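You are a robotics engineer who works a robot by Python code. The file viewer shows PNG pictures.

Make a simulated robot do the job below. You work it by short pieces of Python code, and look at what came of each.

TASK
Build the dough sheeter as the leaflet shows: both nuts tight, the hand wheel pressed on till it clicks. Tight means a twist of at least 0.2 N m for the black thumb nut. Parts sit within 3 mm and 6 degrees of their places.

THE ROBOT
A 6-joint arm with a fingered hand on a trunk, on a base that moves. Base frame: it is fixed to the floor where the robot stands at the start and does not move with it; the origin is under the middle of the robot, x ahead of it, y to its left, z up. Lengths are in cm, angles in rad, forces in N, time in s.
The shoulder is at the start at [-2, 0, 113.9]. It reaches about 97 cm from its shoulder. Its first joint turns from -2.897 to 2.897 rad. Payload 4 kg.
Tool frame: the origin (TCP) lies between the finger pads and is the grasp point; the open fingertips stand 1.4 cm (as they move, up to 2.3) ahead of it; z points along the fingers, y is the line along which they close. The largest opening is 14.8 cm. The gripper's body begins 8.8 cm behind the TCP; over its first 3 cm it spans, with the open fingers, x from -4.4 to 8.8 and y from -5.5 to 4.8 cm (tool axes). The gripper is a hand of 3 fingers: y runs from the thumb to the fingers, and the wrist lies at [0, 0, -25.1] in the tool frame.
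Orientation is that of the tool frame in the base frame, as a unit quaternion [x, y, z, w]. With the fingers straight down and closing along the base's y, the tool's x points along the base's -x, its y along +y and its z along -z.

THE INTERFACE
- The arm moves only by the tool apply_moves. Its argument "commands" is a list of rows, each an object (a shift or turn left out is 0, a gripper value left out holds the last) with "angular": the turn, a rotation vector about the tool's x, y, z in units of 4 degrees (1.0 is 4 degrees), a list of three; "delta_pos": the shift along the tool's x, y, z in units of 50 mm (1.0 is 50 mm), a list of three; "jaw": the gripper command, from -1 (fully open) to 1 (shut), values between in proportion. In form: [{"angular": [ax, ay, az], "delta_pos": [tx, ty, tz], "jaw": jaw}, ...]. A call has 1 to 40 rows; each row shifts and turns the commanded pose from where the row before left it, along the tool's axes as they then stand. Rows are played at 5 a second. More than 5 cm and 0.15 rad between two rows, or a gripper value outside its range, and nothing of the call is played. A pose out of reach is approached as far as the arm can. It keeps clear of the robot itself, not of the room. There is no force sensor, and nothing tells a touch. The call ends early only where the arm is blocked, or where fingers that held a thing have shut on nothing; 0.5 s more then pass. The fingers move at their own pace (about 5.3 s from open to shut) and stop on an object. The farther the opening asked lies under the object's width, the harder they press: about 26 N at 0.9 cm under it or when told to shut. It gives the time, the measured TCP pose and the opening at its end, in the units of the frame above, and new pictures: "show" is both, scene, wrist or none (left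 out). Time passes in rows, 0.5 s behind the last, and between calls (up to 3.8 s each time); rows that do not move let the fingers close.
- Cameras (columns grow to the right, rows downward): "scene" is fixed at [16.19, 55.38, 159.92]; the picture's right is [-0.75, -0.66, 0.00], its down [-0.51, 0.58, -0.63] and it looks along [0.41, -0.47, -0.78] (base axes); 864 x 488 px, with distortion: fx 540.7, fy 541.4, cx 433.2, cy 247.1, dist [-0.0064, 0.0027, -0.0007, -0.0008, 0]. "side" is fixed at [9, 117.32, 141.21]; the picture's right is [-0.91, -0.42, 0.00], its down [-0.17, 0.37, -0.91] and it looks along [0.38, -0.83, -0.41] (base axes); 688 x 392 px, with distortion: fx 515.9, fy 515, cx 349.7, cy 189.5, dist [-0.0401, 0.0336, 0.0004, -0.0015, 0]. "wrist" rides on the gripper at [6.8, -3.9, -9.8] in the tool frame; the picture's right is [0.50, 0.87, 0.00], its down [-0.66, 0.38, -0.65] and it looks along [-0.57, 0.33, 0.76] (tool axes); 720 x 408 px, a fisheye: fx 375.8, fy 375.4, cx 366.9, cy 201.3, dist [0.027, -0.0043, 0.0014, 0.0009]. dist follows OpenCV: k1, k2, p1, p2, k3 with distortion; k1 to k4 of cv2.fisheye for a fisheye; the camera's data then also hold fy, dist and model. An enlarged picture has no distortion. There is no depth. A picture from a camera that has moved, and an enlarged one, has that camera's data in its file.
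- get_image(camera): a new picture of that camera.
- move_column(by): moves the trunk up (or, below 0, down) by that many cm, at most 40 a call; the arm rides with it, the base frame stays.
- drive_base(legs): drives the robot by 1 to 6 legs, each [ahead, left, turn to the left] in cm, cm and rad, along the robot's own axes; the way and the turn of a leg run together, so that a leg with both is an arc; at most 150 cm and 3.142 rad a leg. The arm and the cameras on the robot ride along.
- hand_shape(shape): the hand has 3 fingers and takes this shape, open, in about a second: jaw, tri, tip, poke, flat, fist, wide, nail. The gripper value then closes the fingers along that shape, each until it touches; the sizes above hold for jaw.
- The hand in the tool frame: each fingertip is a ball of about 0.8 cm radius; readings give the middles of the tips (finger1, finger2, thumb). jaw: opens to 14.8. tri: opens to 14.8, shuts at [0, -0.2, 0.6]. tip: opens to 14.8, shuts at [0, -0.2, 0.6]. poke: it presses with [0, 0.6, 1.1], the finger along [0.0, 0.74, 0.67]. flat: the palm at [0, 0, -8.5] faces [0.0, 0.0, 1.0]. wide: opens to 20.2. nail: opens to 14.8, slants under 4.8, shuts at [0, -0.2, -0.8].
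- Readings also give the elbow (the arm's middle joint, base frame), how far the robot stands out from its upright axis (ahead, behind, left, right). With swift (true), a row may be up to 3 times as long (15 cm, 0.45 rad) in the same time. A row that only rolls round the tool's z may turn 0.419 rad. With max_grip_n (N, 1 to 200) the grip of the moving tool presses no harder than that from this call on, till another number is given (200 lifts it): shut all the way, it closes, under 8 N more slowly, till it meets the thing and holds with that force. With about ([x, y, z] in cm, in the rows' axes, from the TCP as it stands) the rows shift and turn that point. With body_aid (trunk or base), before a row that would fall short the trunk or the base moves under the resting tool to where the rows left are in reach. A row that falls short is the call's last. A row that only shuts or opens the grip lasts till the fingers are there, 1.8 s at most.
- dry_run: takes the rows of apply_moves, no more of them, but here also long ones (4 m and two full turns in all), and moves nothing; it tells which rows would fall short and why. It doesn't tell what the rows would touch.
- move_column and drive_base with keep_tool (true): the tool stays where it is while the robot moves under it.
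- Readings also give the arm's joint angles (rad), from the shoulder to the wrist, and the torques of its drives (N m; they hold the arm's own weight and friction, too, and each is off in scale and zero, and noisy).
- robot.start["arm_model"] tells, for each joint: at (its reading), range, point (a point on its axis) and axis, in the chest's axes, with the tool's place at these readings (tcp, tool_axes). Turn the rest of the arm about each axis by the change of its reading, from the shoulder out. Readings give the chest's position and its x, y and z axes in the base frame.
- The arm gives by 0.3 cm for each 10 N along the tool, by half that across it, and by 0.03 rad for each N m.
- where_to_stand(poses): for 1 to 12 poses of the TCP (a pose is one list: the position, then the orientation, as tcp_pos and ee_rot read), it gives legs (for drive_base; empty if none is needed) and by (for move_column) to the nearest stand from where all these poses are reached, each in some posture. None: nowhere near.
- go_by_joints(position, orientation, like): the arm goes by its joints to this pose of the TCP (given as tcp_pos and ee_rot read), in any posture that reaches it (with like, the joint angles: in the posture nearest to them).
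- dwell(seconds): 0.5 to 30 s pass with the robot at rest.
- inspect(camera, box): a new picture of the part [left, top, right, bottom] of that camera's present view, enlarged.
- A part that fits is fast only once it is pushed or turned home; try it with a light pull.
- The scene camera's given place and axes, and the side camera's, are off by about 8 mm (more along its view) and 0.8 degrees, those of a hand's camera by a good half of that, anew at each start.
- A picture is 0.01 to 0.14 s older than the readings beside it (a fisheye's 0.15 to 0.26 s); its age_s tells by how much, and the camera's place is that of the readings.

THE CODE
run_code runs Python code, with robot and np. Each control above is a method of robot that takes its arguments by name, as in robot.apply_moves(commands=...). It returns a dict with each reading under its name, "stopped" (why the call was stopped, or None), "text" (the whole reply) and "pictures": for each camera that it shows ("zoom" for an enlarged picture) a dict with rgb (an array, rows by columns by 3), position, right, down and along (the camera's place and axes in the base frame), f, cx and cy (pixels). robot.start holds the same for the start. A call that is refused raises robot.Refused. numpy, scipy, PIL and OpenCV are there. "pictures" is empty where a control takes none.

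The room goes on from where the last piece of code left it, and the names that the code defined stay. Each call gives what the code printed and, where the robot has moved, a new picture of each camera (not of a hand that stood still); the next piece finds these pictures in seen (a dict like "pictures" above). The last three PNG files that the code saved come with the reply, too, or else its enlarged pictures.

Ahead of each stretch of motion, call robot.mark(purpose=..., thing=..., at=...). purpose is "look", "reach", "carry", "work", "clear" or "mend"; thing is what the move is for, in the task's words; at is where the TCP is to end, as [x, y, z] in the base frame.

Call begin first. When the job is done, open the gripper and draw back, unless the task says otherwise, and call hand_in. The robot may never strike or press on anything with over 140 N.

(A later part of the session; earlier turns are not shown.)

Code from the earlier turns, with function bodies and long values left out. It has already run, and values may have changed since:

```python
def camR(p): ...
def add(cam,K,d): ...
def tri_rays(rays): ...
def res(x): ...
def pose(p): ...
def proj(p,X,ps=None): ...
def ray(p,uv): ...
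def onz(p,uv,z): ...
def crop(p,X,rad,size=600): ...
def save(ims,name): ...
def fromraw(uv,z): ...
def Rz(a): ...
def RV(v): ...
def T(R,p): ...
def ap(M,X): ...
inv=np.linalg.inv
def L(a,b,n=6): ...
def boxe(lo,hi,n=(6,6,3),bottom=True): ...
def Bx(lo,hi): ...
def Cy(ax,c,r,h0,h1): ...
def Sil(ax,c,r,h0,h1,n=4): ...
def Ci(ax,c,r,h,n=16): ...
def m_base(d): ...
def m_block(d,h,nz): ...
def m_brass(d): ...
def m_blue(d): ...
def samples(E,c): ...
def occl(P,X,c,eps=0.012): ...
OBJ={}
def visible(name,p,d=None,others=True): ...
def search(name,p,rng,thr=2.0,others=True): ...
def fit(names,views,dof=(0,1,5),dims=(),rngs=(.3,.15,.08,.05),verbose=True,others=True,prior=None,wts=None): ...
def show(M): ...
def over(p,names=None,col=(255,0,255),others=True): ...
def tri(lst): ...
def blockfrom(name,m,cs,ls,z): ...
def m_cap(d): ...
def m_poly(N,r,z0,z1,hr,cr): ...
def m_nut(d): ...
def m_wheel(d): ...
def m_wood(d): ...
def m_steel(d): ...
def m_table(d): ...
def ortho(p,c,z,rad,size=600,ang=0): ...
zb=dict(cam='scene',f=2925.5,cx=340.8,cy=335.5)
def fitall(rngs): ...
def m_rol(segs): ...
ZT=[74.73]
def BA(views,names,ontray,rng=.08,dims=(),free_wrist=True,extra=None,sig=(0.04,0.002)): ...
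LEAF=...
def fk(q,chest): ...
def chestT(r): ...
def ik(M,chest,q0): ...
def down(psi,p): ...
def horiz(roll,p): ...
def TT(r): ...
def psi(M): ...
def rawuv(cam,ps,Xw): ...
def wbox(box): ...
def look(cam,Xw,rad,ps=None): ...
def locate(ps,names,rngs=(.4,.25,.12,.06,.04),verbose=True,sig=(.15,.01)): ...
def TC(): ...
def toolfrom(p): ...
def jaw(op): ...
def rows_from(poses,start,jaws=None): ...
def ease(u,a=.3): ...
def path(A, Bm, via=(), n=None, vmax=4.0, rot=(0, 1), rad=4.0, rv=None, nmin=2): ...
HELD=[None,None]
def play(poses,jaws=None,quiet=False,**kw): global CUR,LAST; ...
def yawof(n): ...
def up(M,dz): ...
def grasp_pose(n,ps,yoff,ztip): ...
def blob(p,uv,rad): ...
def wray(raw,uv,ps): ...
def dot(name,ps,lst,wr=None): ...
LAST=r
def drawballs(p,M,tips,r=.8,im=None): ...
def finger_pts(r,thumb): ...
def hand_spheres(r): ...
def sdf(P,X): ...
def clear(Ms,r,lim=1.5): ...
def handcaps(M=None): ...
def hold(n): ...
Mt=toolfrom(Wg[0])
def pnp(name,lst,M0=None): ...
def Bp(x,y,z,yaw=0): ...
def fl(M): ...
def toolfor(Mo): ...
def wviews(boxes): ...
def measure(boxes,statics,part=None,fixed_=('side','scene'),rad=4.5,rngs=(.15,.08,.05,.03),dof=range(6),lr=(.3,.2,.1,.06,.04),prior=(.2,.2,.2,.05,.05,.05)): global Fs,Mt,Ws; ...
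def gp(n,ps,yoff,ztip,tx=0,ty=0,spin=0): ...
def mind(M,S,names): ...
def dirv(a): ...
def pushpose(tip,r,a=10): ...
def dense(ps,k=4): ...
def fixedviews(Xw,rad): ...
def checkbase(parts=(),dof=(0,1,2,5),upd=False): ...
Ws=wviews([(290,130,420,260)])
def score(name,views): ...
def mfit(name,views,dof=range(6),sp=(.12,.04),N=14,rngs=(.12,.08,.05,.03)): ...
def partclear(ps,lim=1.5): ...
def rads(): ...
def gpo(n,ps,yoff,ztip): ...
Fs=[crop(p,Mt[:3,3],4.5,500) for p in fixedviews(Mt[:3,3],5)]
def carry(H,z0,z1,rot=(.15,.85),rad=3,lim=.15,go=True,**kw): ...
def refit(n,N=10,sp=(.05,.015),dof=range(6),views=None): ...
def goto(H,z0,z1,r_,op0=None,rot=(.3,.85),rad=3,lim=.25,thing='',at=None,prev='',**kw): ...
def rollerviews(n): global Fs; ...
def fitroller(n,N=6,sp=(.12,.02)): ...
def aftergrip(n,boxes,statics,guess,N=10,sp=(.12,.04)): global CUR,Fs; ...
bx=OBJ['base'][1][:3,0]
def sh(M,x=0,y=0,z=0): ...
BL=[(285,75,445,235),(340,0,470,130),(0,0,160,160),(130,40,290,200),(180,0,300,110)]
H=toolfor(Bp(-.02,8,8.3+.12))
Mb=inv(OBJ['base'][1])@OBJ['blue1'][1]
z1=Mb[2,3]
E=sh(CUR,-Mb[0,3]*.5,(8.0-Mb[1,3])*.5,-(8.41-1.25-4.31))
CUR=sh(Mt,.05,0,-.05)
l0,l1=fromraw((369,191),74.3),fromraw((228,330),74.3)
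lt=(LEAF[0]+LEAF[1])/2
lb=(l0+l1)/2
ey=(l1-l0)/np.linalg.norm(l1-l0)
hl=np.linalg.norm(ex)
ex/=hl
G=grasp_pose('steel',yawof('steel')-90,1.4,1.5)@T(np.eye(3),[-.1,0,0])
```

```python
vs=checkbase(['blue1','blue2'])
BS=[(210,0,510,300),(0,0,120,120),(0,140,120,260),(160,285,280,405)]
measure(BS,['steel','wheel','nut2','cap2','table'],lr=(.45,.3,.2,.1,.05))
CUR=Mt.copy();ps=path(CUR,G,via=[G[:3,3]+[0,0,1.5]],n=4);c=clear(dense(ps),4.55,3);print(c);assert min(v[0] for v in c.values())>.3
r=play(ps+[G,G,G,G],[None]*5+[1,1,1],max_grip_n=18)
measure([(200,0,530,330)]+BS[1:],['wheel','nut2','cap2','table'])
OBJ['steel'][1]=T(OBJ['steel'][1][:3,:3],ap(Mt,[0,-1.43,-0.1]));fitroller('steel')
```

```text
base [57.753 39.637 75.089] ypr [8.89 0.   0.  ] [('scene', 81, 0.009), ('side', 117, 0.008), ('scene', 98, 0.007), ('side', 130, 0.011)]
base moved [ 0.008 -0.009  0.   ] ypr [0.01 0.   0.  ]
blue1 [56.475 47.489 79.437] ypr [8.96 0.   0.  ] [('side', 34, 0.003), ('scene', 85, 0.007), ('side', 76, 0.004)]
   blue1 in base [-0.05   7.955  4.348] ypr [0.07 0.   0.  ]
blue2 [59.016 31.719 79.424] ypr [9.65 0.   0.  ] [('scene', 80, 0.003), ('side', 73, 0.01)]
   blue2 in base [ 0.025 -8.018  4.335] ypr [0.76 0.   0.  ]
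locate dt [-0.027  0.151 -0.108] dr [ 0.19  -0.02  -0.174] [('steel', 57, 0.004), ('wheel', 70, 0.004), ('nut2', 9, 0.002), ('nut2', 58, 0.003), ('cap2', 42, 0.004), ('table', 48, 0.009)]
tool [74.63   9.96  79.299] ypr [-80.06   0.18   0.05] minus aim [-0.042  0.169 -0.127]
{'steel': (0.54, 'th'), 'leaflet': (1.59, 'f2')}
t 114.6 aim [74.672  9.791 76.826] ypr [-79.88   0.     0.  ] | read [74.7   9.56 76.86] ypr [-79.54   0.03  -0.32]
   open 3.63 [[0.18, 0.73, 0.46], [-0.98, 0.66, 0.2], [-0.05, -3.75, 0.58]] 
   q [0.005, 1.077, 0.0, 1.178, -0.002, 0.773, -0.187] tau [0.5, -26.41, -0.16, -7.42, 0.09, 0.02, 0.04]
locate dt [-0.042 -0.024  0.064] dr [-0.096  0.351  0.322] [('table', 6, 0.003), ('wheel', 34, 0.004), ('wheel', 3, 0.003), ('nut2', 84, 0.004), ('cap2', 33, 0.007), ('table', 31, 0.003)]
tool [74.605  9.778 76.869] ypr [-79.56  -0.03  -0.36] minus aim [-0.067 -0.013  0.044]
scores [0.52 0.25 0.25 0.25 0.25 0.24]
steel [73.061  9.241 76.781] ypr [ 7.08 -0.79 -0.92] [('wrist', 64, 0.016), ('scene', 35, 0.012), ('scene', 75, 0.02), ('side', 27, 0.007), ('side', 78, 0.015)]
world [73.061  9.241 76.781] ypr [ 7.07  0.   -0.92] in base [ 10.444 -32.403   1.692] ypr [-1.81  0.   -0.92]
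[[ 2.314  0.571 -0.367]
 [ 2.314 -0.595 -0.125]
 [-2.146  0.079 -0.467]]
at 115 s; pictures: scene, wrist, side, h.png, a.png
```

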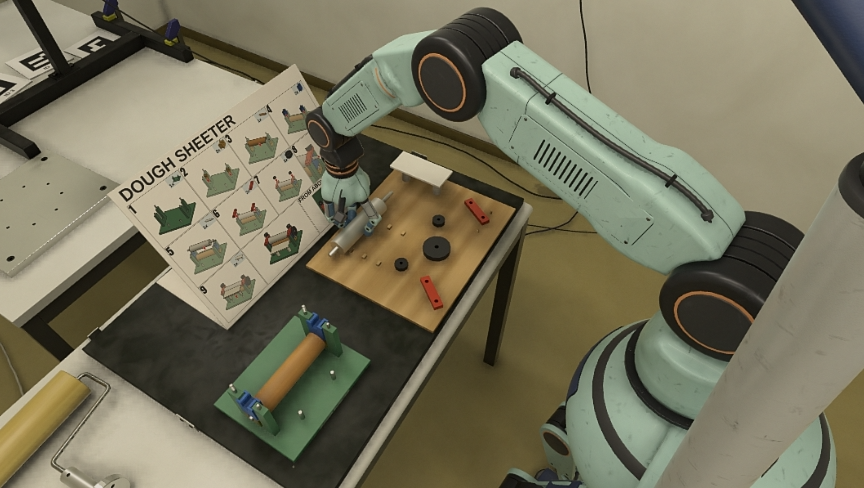

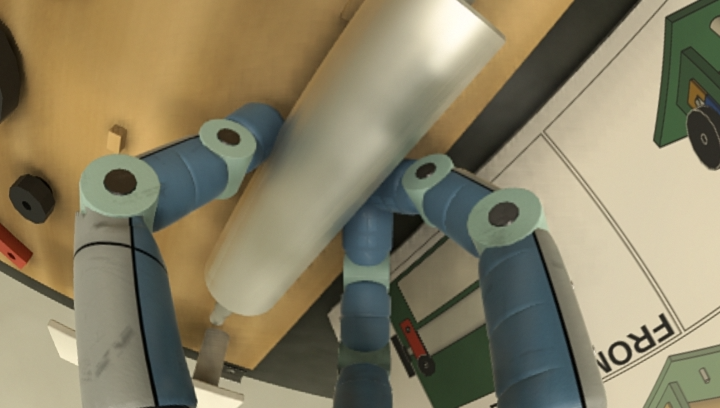

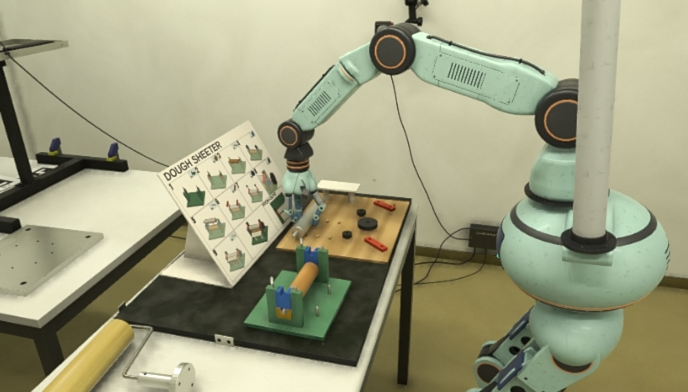

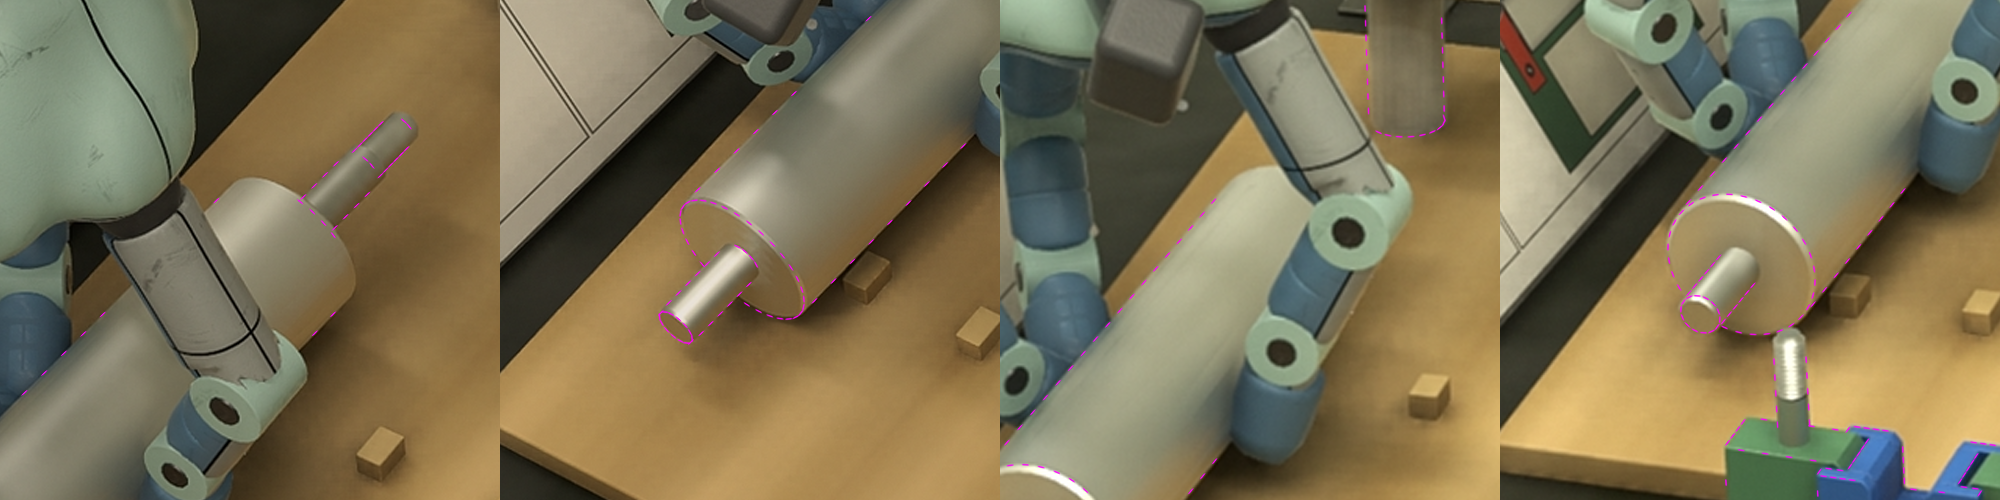

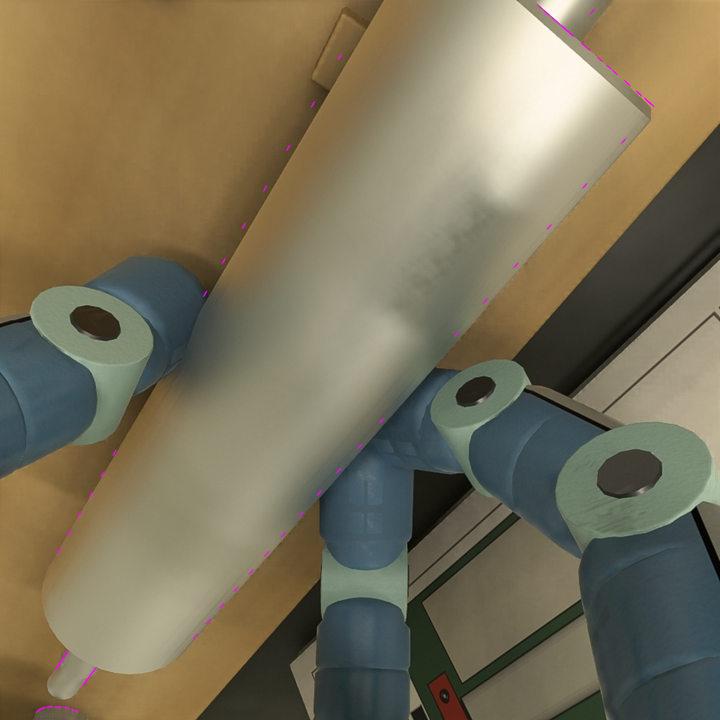

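```python
CUR=Mt.copy();HELD[:]=['steel',inv(CUR)@OBJ['steel'][1]]
H=toolfor(Bp(0,0,10.8));E=toolfor(Bp(0,0,7.48));print(clear([up(E,z) for z in range(5)],rads()),clear([up(E,z) for z in range(5)],4.4))
robot.mark(purpose='carry',thing='steel roller',at=fl(E))
r=carry(H,89.5,90.5,rad=2.5,vmax=3.5)
BR=[(200,0,530,330),(160,0,300,140),(160,170,340,350),(400,0,570,170),(180,280,300,400)]
measure(BR,['base','nut1','wheel','wood'])
OBJ['steel'][1]=Mt@HELD[1];fitroller('steel',N=6,sp=(.1,.02))
```

```text
{'wood': (1.25, 'f1')} {'base': (1.28, 'f1')}
20 hand {} part {'base': (0.98, 74, 75), 'blue2': (0.93, 74, 75), 'blue1': (0.91, 74, 75)}
t 119.1 aim [59.27  40.228 85.983] ypr [-77.75   0.88  -0.31] | read [59.57 39.98 85.83] ypr [-78.23   0.89   0.01]
   open 3.67 [[0.13, 0.6, 0.35], [-1.1, 0.5, 0.18], [0.07, -3.88, 0.68]] 
   q [-0.557, 0.777, 0.0, 1.567, -0.075, 0.695, 0.405] tau [-0.79, -24.03, 0.31, -7.74, 0.12, -0.03, -0.04]
locate dt [ 0.133  0.027 -0.099] dr [ 0.017 -0.235 -0.378] [('base', 55, 0.006), ('nut1', 16, 0.019), ('wood', 10, 0.004), ('base', 17, 0.003), ('wood', 3, 0.012), ('base', 20, 0.005), ('nut1', 42, 0.003), ('base', 30, 0.006), ('base', 3, 0.001), ('nut1', 42, 0.005)]
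tool [59.405 40.224 85.903] ypr [-78.13   0.85  -0.07] minus aim [ 0.135 -0.004 -0.08 ]
scores [0.56 0.28 0.26 0.25 0.23 0.21]
steel [57.833 39.505 85.761] ypr [6.26 5.18 1.22] [('wrist', 68, 0.008), ('scene', 54, 0.011), ('scene', 62, 0.012), ('side', 19, 0.005), ('side', 78, 0.01)]
world [57.833 39.505 85.761] ypr [6.15 0.   1.21] in base [ 0.067 -0.151 10.672] ypr [-2.72  0.    1.21]
[[ 2.224  0.736 -0.222]
 [ 2.247 -0.497 -0.044]
 [-2.229  0.228 -0.537]]
at 119 s; pictures: scene, wrist, side, h.png, a.png
```

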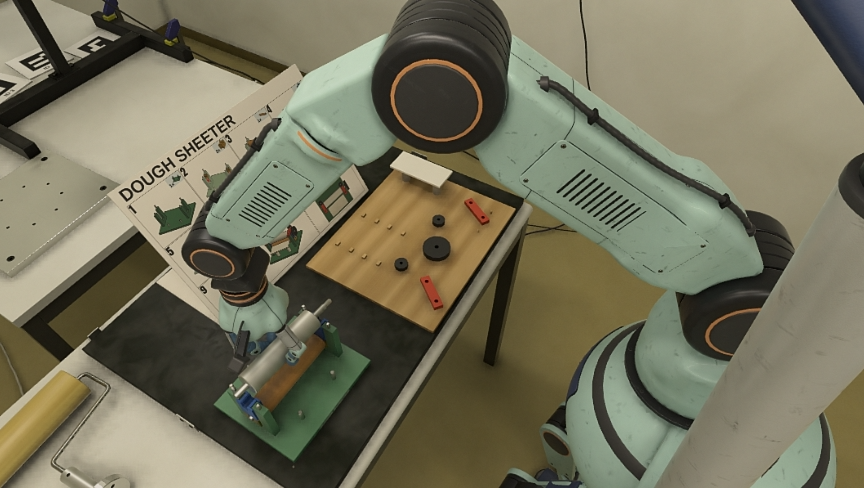

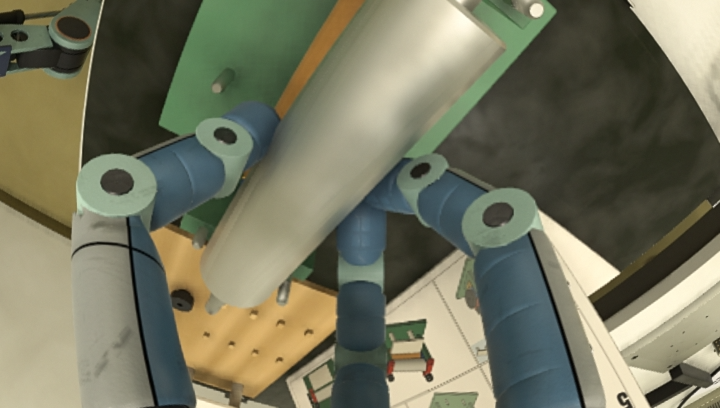

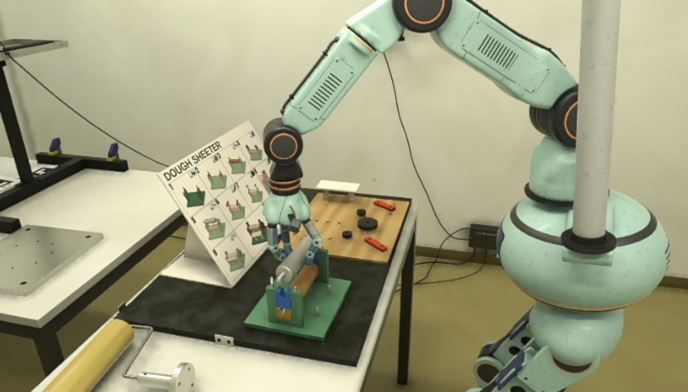

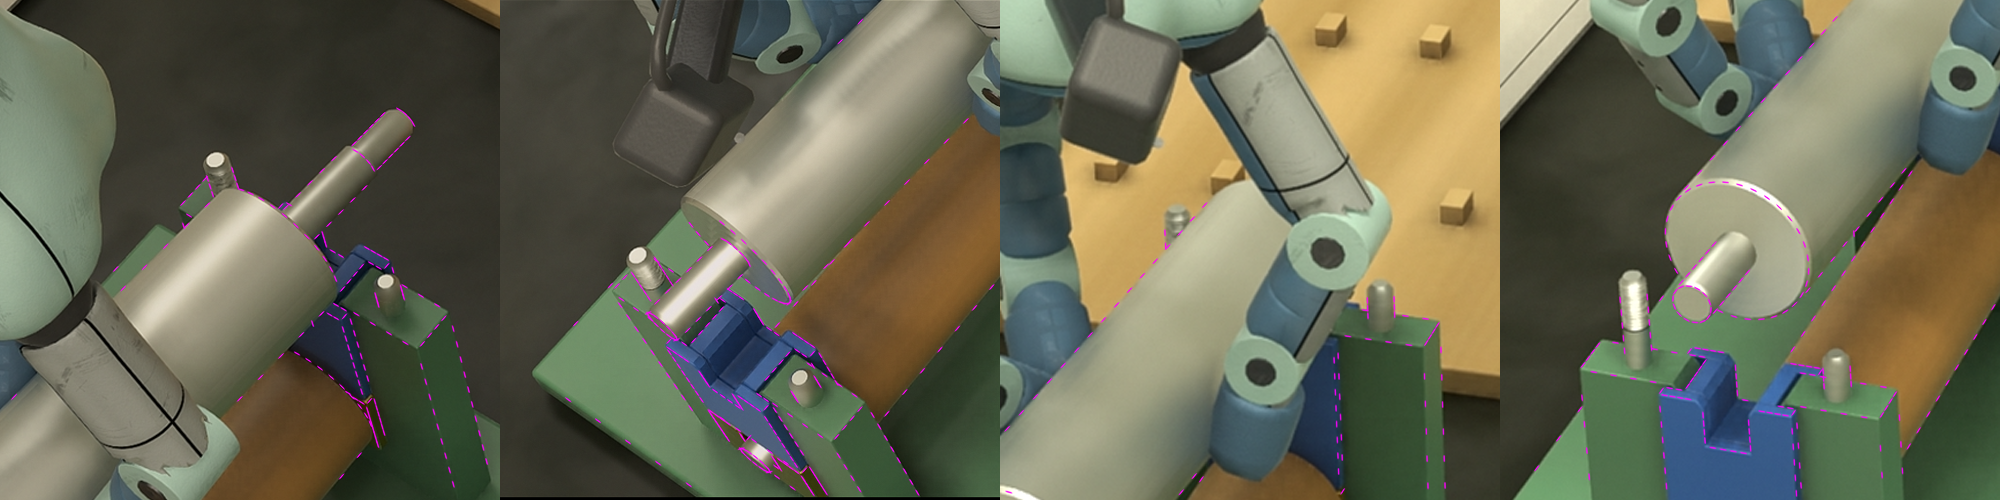

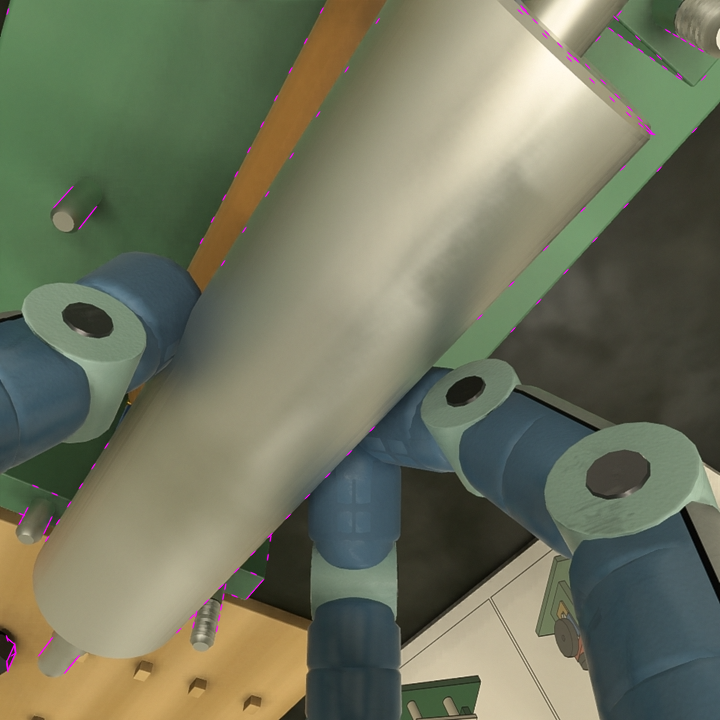

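```python
CUR=Mt.copy();H=toolfor(Bp(-.01,-.03,10.2,.25))
r=play(path(CUR,H,n=3)+[H,H])
measure(BR,['base','nut1','wheel','wood'])
OBJ['steel'][1]=Mt@HELD[1];print('pred',show(inv(OBJ['base'][1])@OBJ['steel'][1]));fitroller('steel',N=3,sp=(.05,.005))
```

```text
t 120.2 aim [59.271 40.416 85.42 ] ypr [-75.16  -0.36  -0.2 ] | read [59.57 40.22 85.49] ypr [-75.3   -0.39  -0.13]
   open 3.67 [[0.13, 0.6, 0.35], [-1.1, 0.5, 0.18], [0.07, -3.88, 0.68]] 
   q [-0.569, 0.791, 0.0, 1.553, -0.106, 0.707, 0.387] tau [-1.09, -24.54, -0.11, -7.3, 0.06, 0.01, 0.04]
locate dt [ 0.045 -0.035 -0.004] dr [0.025 0.1   0.107] [('base', 52, 0.005), ('wood', 10, 0.003), ('base', 17, 0.004), ('wood', 3, 0.011), ('base', 24, 0.004), ('base', 36, 0.006), ('base', 8, 0.006)]
tool [59.31  40.395 85.403] ypr [-75.05  -0.31  -0.29] minus aim [ 0.039 -0.021 -0.016]
pred [ 0.026 -0.06  10.186] ypr [0.36 0.09 0.04]
scores [0.63 0.59 0.57]
steel [57.744 39.614 85.347] ypr [ 9.39 -8.6   0.61] [('wrist', 66, 0.007), ('scene', 51, 0.012), ('scene', 61, 0.009), ('side', 16, 0.004), ('side', 78, 0.011)]
world [57.744 39.614 85.347] ypr [ 9.48 -0.    0.6 ] in base [-0.004 -0.03  10.258] ypr [0.6 0.  0.6]
[[ 2.256  0.693 -0.304]
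 [ 2.274 -0.538 -0.114]
 [-2.2    0.201 -0.606]]
at 120 s; pictures: scene, wrist, side, h.png, a.png
```

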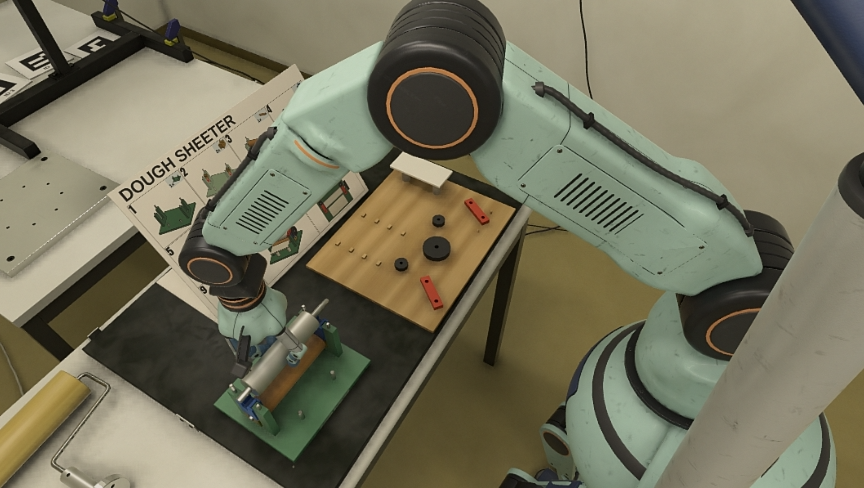

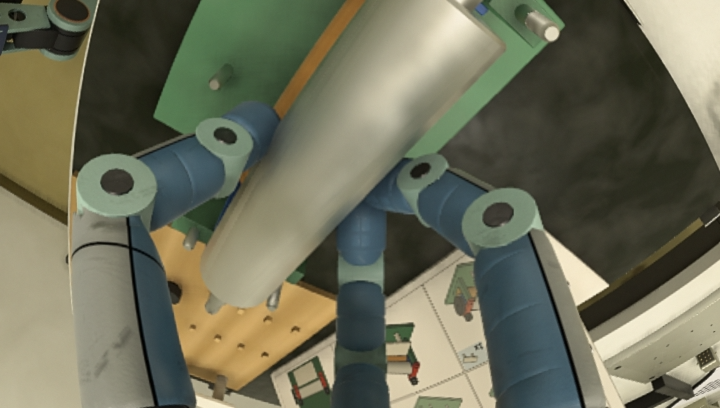

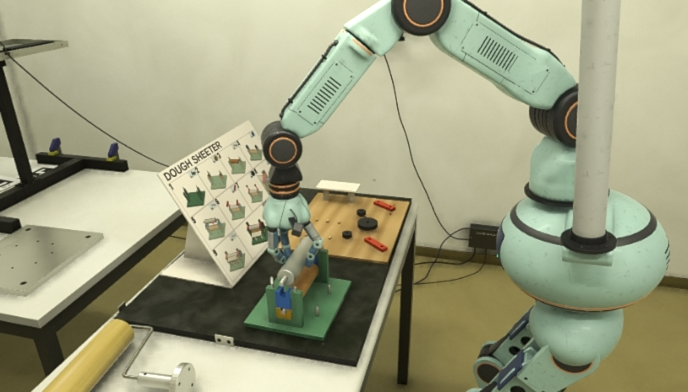

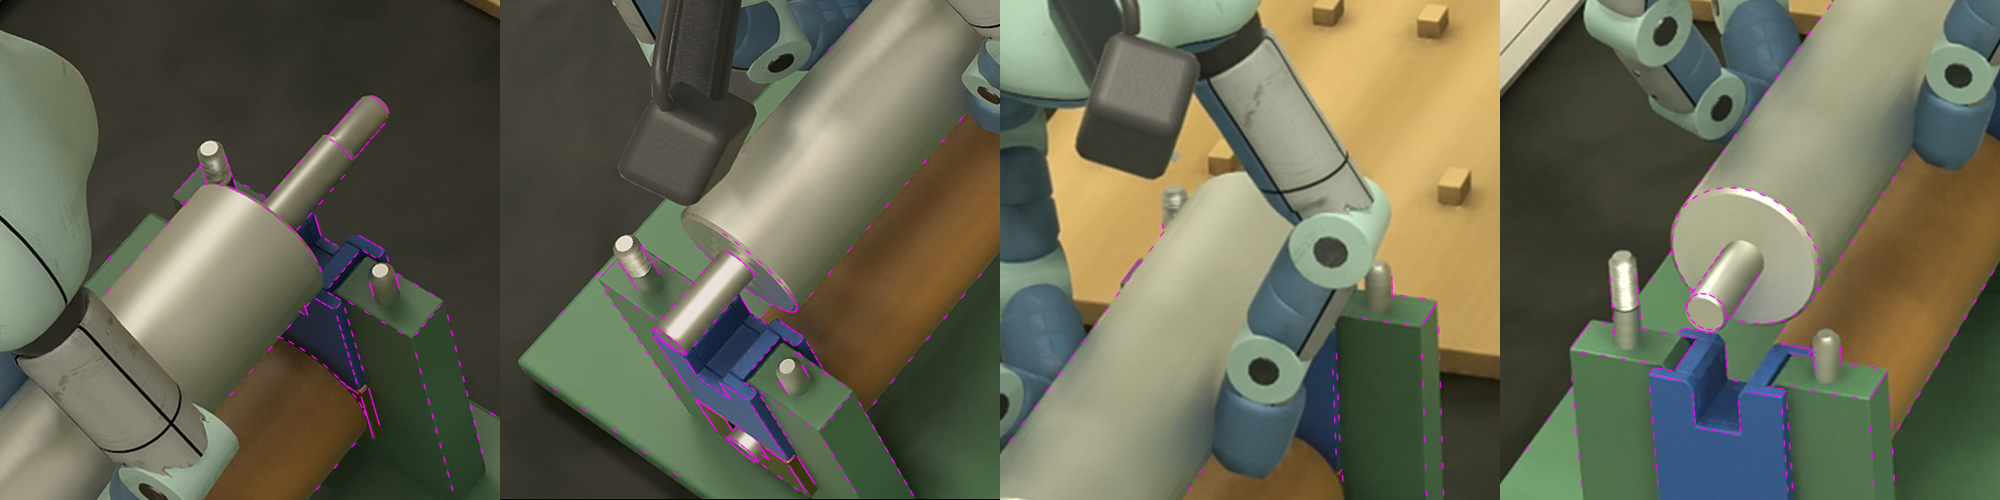

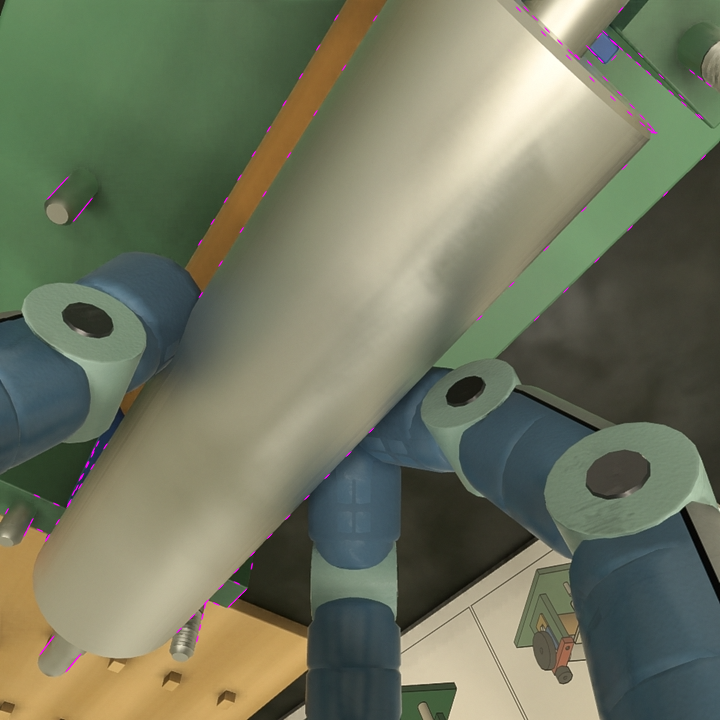

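```python
CUR=Mt.copy()
ps=[toolfor(Bp(-.01,-.03,z,.35)@T(RV(np.radians([.2,0,0])),[0,0,0])) for z in (10.12,9.85,9.45,9.05,8.75,8.45,8.15,7.85,7.6,7.5,7.5,7.5)]
r=play(ps)
measure(BR+[(540,0,680,140)],['base','nut1','wheel','wood'])
OBJ['steel'][1]=Mt@HELD[1];print('pred',show(inv(OBJ['base'][1])@OBJ['steel'][1]));fitroller('steel',N=3,sp=(.05,.005))
```

```text
t 123.1 aim [59.306 40.387 82.642] ypr [-75.3   -0.7   -0.32] | read [59.59 40.21 82.7 ] ypr [-75.2   -1.17  -0.4 ]
   open 3.67 [[0.13, 0.6, 0.35], [-1.1, 0.5, 0.18], [0.1, -4.02, 0.6]] 
   q [-0.569, 0.846, 0.0, 1.536, -0.127, 0.675, 0.407] tau [-1.24, -23.87, 0.13, -7.01, 0.11, 0.05, 0.03]
locate dt [-0.001  0.003  0.044] dr [-0.295  0.017  0.218] [('base', 43, 0.003), ('wood', 11, 0.004), ('base', 15, 0.004), ('base', 29, 0.004), ('base', 25, 0.004), ('wood', 3, 0.022), ('base', 22, 0.006), ('base', 24, 0.006)]
tool [59.325 40.361 82.715] ypr [-75.08  -0.98  -0.42] minus aim [ 0.019 -0.026  0.073]
pred [ 0.006 -0.065  7.577] ypr [ 0.57  0.06 -0.09]
scores [0.59 0.59 0.59]
steel [57.754 39.577 82.676] ypr [ 9.07  5.43 -0.35] [('wrist', 68, 0.013), ('scene', 50, 0.009), ('scene', 49, 0.009), ('side', 12, 0.003), ('side', 52, 0.005)]
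world [57.754 39.577 82.676] ypr [ 9.11  0.   -0.34] in base [ 0.    -0.068  7.587] ypr [ 0.23  0.   -0.34]
[[ 2.257  0.712 -0.313]
 [ 2.283 -0.52  -0.129]
 [-2.338  0.211 -0.532]]
at 123 s; pictures: scene, wrist, side, h.png, a.png
```

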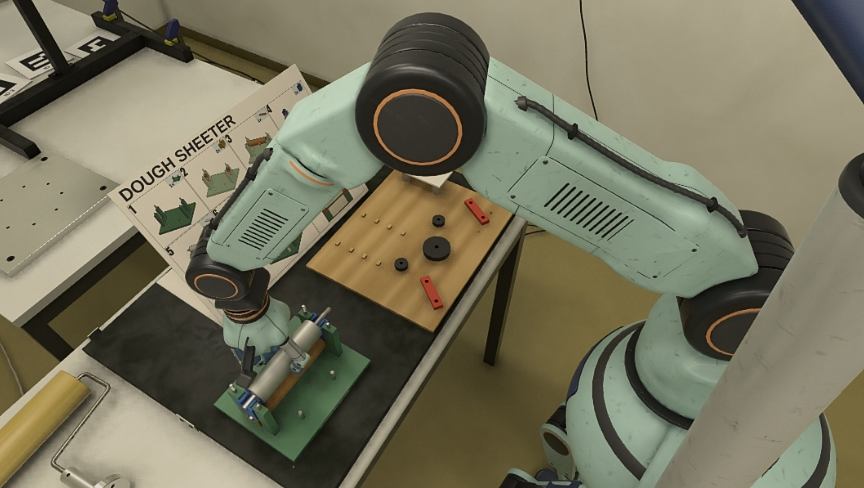

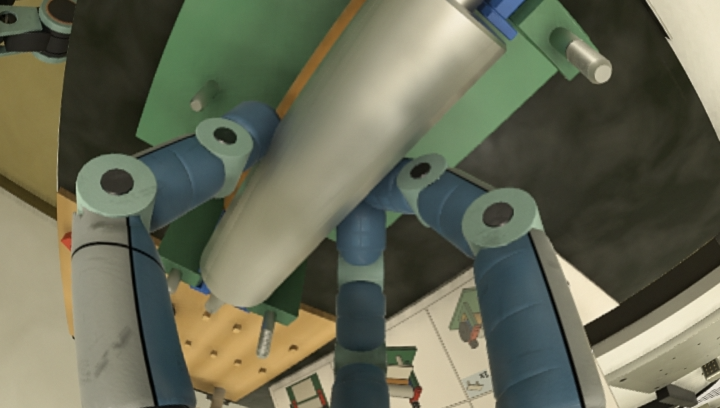

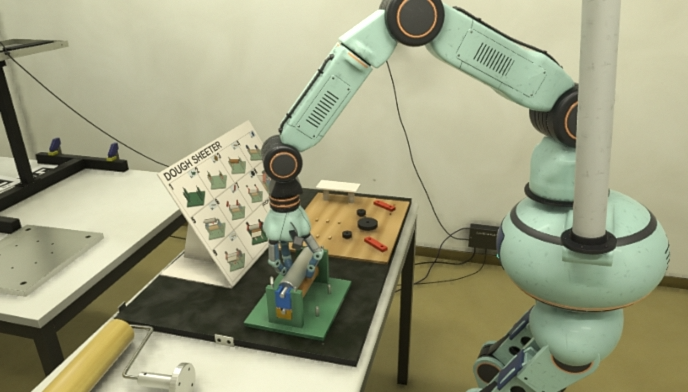

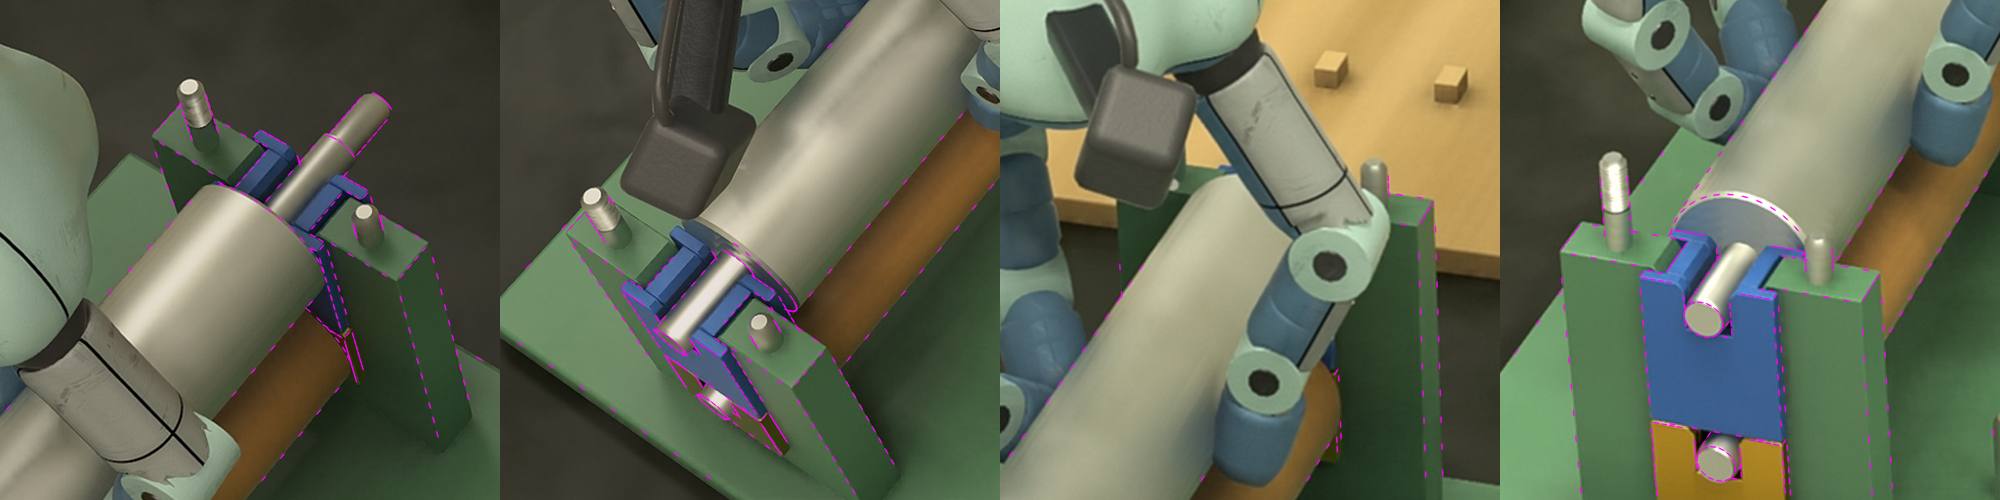

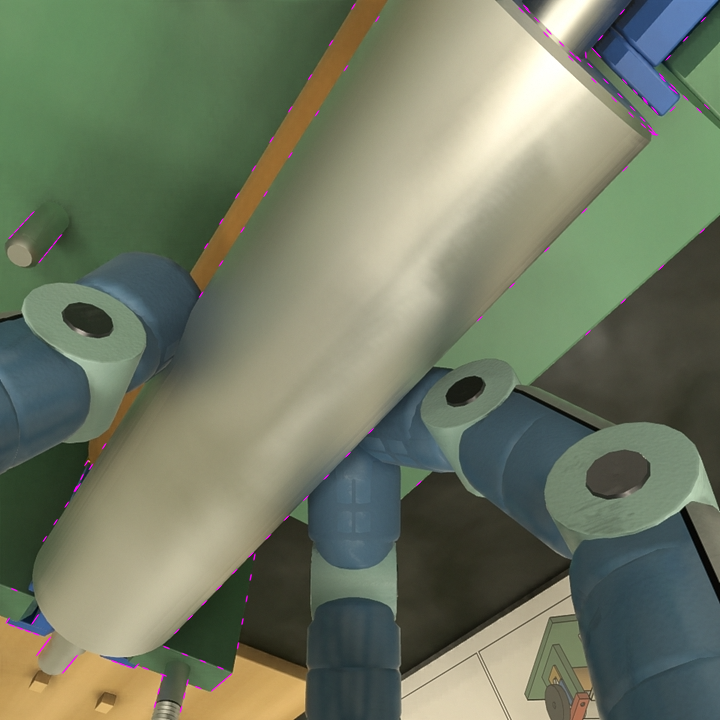

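```python
CUR=Mt.copy();HELD[:]=[None,None];OBJ['steel'][1]=Bp(0,-.06,7.5,.25)
pg=[onz(dict(zb),u,ZT[0]+.7) for u in [(652.5,139),(582,239)]];print(pg)
OBJ['pegs']=[lambda d:([Cy(2,[q[0],q[1],0],.3,74.7,75.45) for q in pg],[Sil(2,[q[0],q[1],0],.3,74.8,75.2,2) for q in pg]),np.eye(4)]
G=grasp_pose('cap1',yawof('cap1')-90,-3.2,.72);print(psi(G),clear([up(G,z) for z in (0,1,2,3)],2.7))
G2=grasp_pose('cap2',yawof('cap2')+90,-3.2,.72);print(psi(G2),clear([up(G2,z) for z in (0,1,2,3,4,5)],2.7))
H=up(G,1.7);p0=CUR[:3,3]
E=up(CUR,-.08)
ps=path(E,H,via=[p0-.2*bx+[0,0,.6],p0-.2*bx+[0,0,8],[*H[:2,3],87]],rot=(.25,.9),rad=2.5)
dn=dense(ps);print(len(ps),clear(dn[:40],4.45),clear(dn[20:],2.7))
assert min(v[0] for v in clear(dn[:40],4.45).values())>.25 and min(v[0] for v in clear(dn[20:],2.7).values())>.25
robot.mark(purpose='clear',thing='steel roller',at=fl(up(CUR,8)));play([E,E],[None,jaw(7.3)],quiet=True)
robot.mark(purpose='reach',thing='red cap',at=fl(G))
r=play(ps+[H,H],[None]*5+[jaw(3.8)]*(len(ps)-3))
```

```text
[array([ 55.989, -12.706,  75.426]), array([54.918, -6.8  , 75.426])]
[49.253 12.653 76.046] ypr [-117.4    0.     0. ] {'cap1': (0.63, 'f2')}
[ 61.292 -11.837  76.046] ypr [69.72  0.    0.  ] {'cap2': (0.63, 'f2'), 'table': (0.0, 'th')}
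16 {'base': (0.94, 'f1'), 'steel': (0.19, 'th')} {'cap1': (1.23, 'f2')}
Traceback (most recent call last):
  File "code80", line 11, in <module>
    assert min(v[0] for v in clear(dn[:40],4.45).values())>.25 and min(v[0] for v in clear(dn[20:],2.7).values())>.25
           ^^^^^^^^^^^^^^^^^^^^^^^^^^^^^^^^^^^^^^^^^^^^^^^^^^^^^^^^^^^^^^^^^^^^^^^^^^^^^^^^^^^^^^^^^^^^^^^^^^^^^^^^^^
AssertionError
at 123 s; pictures: none, as the robot has not moved
```

```python
ps=path(E,H,via=[p0-.4*bx+[0,0,.4],p0-.45*bx+[0,0,8],[*H[:2,3],87]],rot=(.25,.9),rad=2.5)
dn=dense(ps);print(len(ps),clear(dn[:40],4.6),clear(dn[20:],2.7))
assert min(v[0] for v in clear(dn[:40],4.6).values())>.25 and min(v[0] for v in clear(dn[20:],2.7).values())>.25
robot.mark(purpose='clear',thing='steel roller',at=fl(up(CUR,8)));play([E,E],[None,jaw(7.6)],quiet=True)
robot.mark(purpose='reach',thing='red cap',at=fl(G))
r=play(ps+[H,H],[None]*5+[jaw(3.8)]*(len(ps)-3))
```

```text
16 {'base': (0.85, 'f1'), 'steel': (0.37, 'th')} {'cap1': (1.23, 'f2')}
t 128.5 aim [49.253 12.653 77.746] ypr [-117.4    0.     0. ] | read [49.45 12.44 77.41] ypr [-117.64    0.26    0.02]
   open 3.76 [[2.35, 1.32, 0.57], [-2.25, 1.27, 0.51], [0.06, -2.68, 0.62]] 
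   q [-0.065, 0.707, 0.0, 2.208, -0.042, 0.106, 0.588] tau [0.09, -17.81, -0.01, -2.66, -0.02, -0.02, 0.09]
at 129 s; pictures: scene, wrist, side
```

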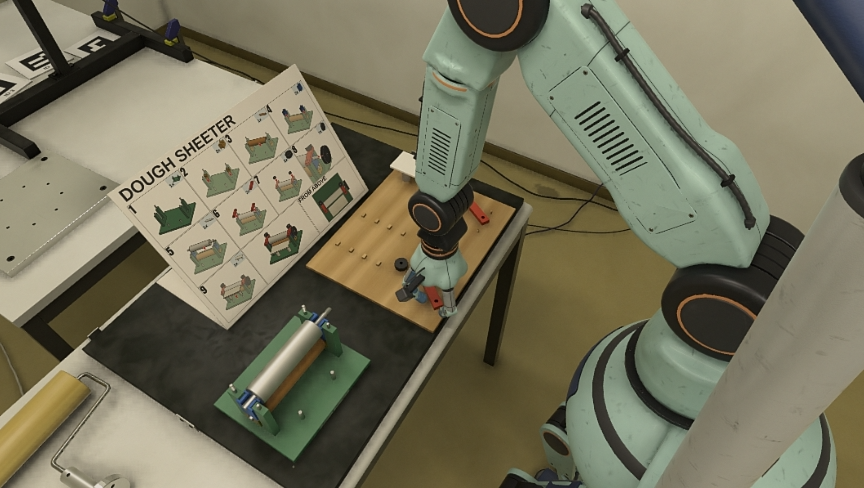

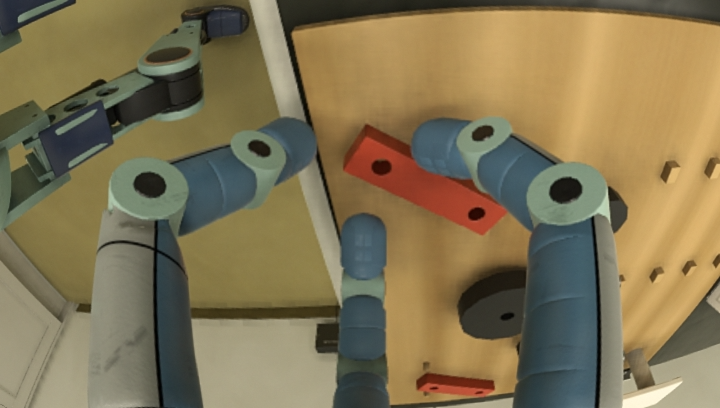

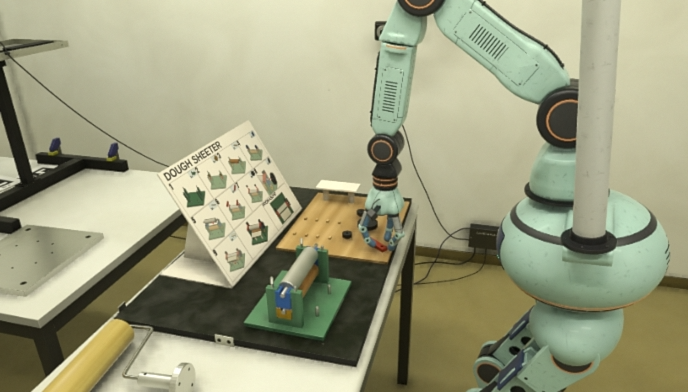

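```python
vs=checkbase(['blue1','blue2','steel'])
BC=[(330,90,520,280),(440,250,550,360),(400,298,510,408),(590,298,700,408)]
measure(BC,['cap1','wheel','cap2','table'],lr=(.45,.3,.2,.1,.05))
CUR=Mt.copy();G1=T(CUR[:3,:3],G[:3,3]+[0,0,.03]);ps=path(CUR,G1,n=3)
r=play(ps+[G1,G1])
BC=[(330,100,530,300),(440,260,550,370),(400,298,510,408),(590,298,700,408)]
measure(BC,['cap1','wheel','cap2','table']);print(ap(inv(OBJ['cap1'][1])@Mt,LAST['fingertips']))
```

```text
base [57.754 39.637 75.089] ypr [8.9 0.  0. ] [('scene', 76, 0.009), ('side', 112, 0.008), ('scene', 98, 0.008), ('side', 127, 0.012)]
base moved [ 0.009 -0.009  0.   ] ypr [0.03 0.   0.  ]
blue1 [56.47  47.492 79.44 ] ypr [8.93 0.   0.  ] [('side', 31, 0.003), ('scene', 76, 0.006), ('side', 69, 0.005)]
   blue1 in base [-0.053  7.958  4.351] ypr [0.03 0.   0.  ]
blue2 [59.022 31.734 79.438] ypr [9.19 0.   0.  ] [('scene', 46, 0.004), ('side', 26, 0.003)]
   blue2 in base [ 0.03  -8.005  4.349] ypr [0.28 0.   0.  ]
steel [57.777 39.542 82.51 ] ypr [9.22 0.   0.  ] [('scene', 62, 0.02), ('side', 63, 0.008), ('scene', 64, 0.015), ('side', 52, 0.011)]
   steel in base [ 0.009 -0.098  7.421] ypr [0.32 0.   0.  ]
locate dt [ 0.087  0.005 -0.24 ] dr [ 0.235  0.024 -0.288] [('cap1', 60, 0.006), ('wheel', 5, 0.003), ('wheel', 45, 0.002), ('wheel', 33, 0.002), ('cap2', 81, 0.008), ('table', 36, 0.026)]
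tool [49.296 12.697 77.474] ypr [-117.69    0.2    -0.13] minus aim [ 0.043  0.044 -0.272]
t 129.6 aim [49.253 12.653 76.076] ypr [-117.69    0.2    -0.13] | read [49.36 12.52 76.23] ypr [-117.58    0.26    0.02]
   open 3.76 [[2.35, 1.32, 0.57], [-2.25, 1.27, 0.51], [0.06, -2.68, 0.62]] 
   q [-0.063, 0.745, 0.0, 2.197, -0.058, 0.079, 0.604] tau [0.01, -17.66, 0.13, -2.75, 0.03, -0.09, 0.09]
locate dt [-0.044  0.001  0.063] dr [-0.009  0.    -0.007] [('cap1', 78, 0.006), ('wheel', 4, 0.001), ('wheel', 31, 0.002), ('wheel', 29, 0.002), ('cap2', 74, 0.008), ('table', 48, 0.016)]
tool [49.208 12.652 76.139] ypr [-117.69    0.19   -0.13] minus aim [-0.045 -0.001  0.064]
[[-1.909  2.324  0.849]
 [-1.982 -2.276  0.894]
 [-5.921  0.054  0.8  ]]
at 130 s; pictures: scene, wrist, side, a.png
```

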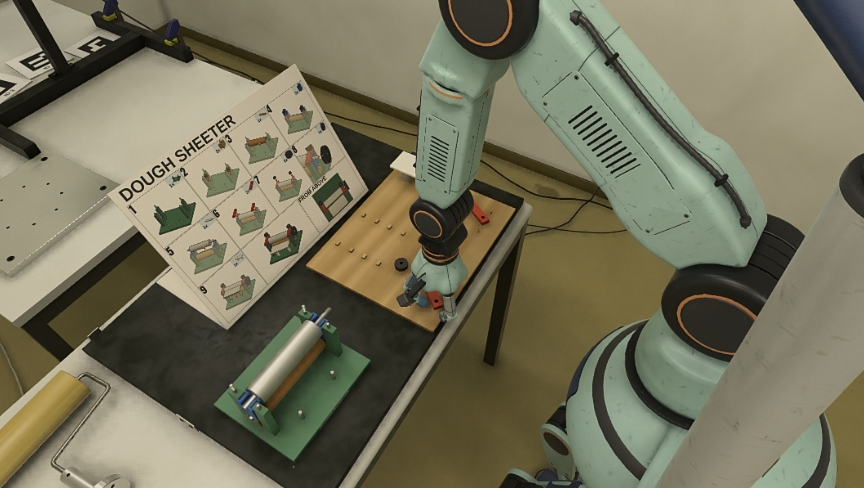

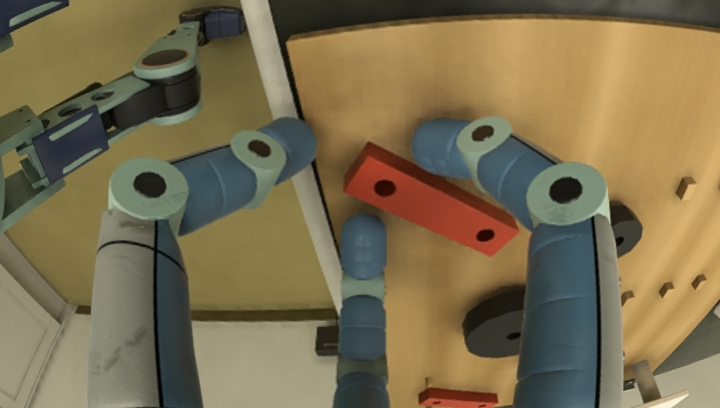

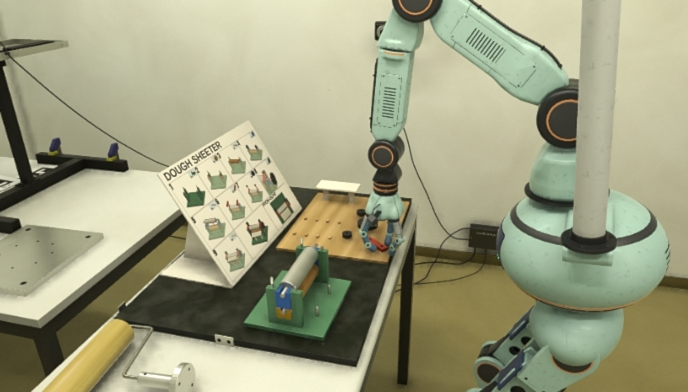

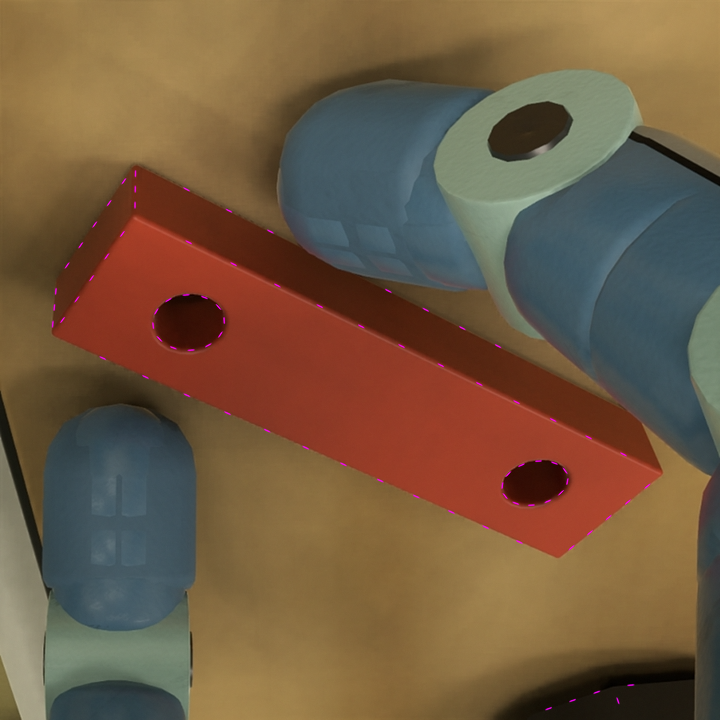

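```python
CUR=Mt.copy();G1=up(CUR,-.11);C10=OBJ['cap1'][1].copy()
r=play([G1]*5,[None,1,1,1,1],max_grip_n=8)
aftergrip('cap1',[(310,90,530,310)]+BC[1:],['wheel','cap2','table'],inv(G1)@C10,sp=(.15,.04))
```

```text
t 131.9 aim [49.208 12.652 76.029] ypr [-117.69    0.19   -0.13] | read [49.35 12.42 76.12] ypr [-117.74    0.1     0.06]
   open 1.36 [[1.34, 0.66, 0.51], [-1.56, 0.8, 0.56], [-0.01, -1.04, 0.53]] 
   q [-0.063, 0.747, 0.0, 2.197, -0.061, 0.077, 0.606] tau [0.14, -17.27, 0.07, -2.68, 0.05, 0.02, 0.08]
locate dt [-0.013 -0.019  0.042] dr [-0.014 -0.056  0.046] [('wheel', 3, 0.005), ('wheel', 22, 0.001), ('wheel', 22, 0.001), ('cap2', 59, 0.01), ('table', 59, 0.018)]
tool [49.211 12.631 76.073] ypr [-117.65    0.2    -0.07] minus aim [ 0.003 -0.022  0.044]
scores [0.7  0.7  0.7  0.69 0.67 0.64]
cap1 [52.076 11.112 74.757] ypr [-26.33   0.44   0.13] [('wrist', 28, 0.007), ('scene', 19, 0.011), ('side', 21, 0.007)]
[[-2.557  1.418  0.787]
 [-2.484 -1.484  0.734]
 [-4.288  0.108  0.755]]
at 132 s; pictures: scene, wrist, side, a.png
```

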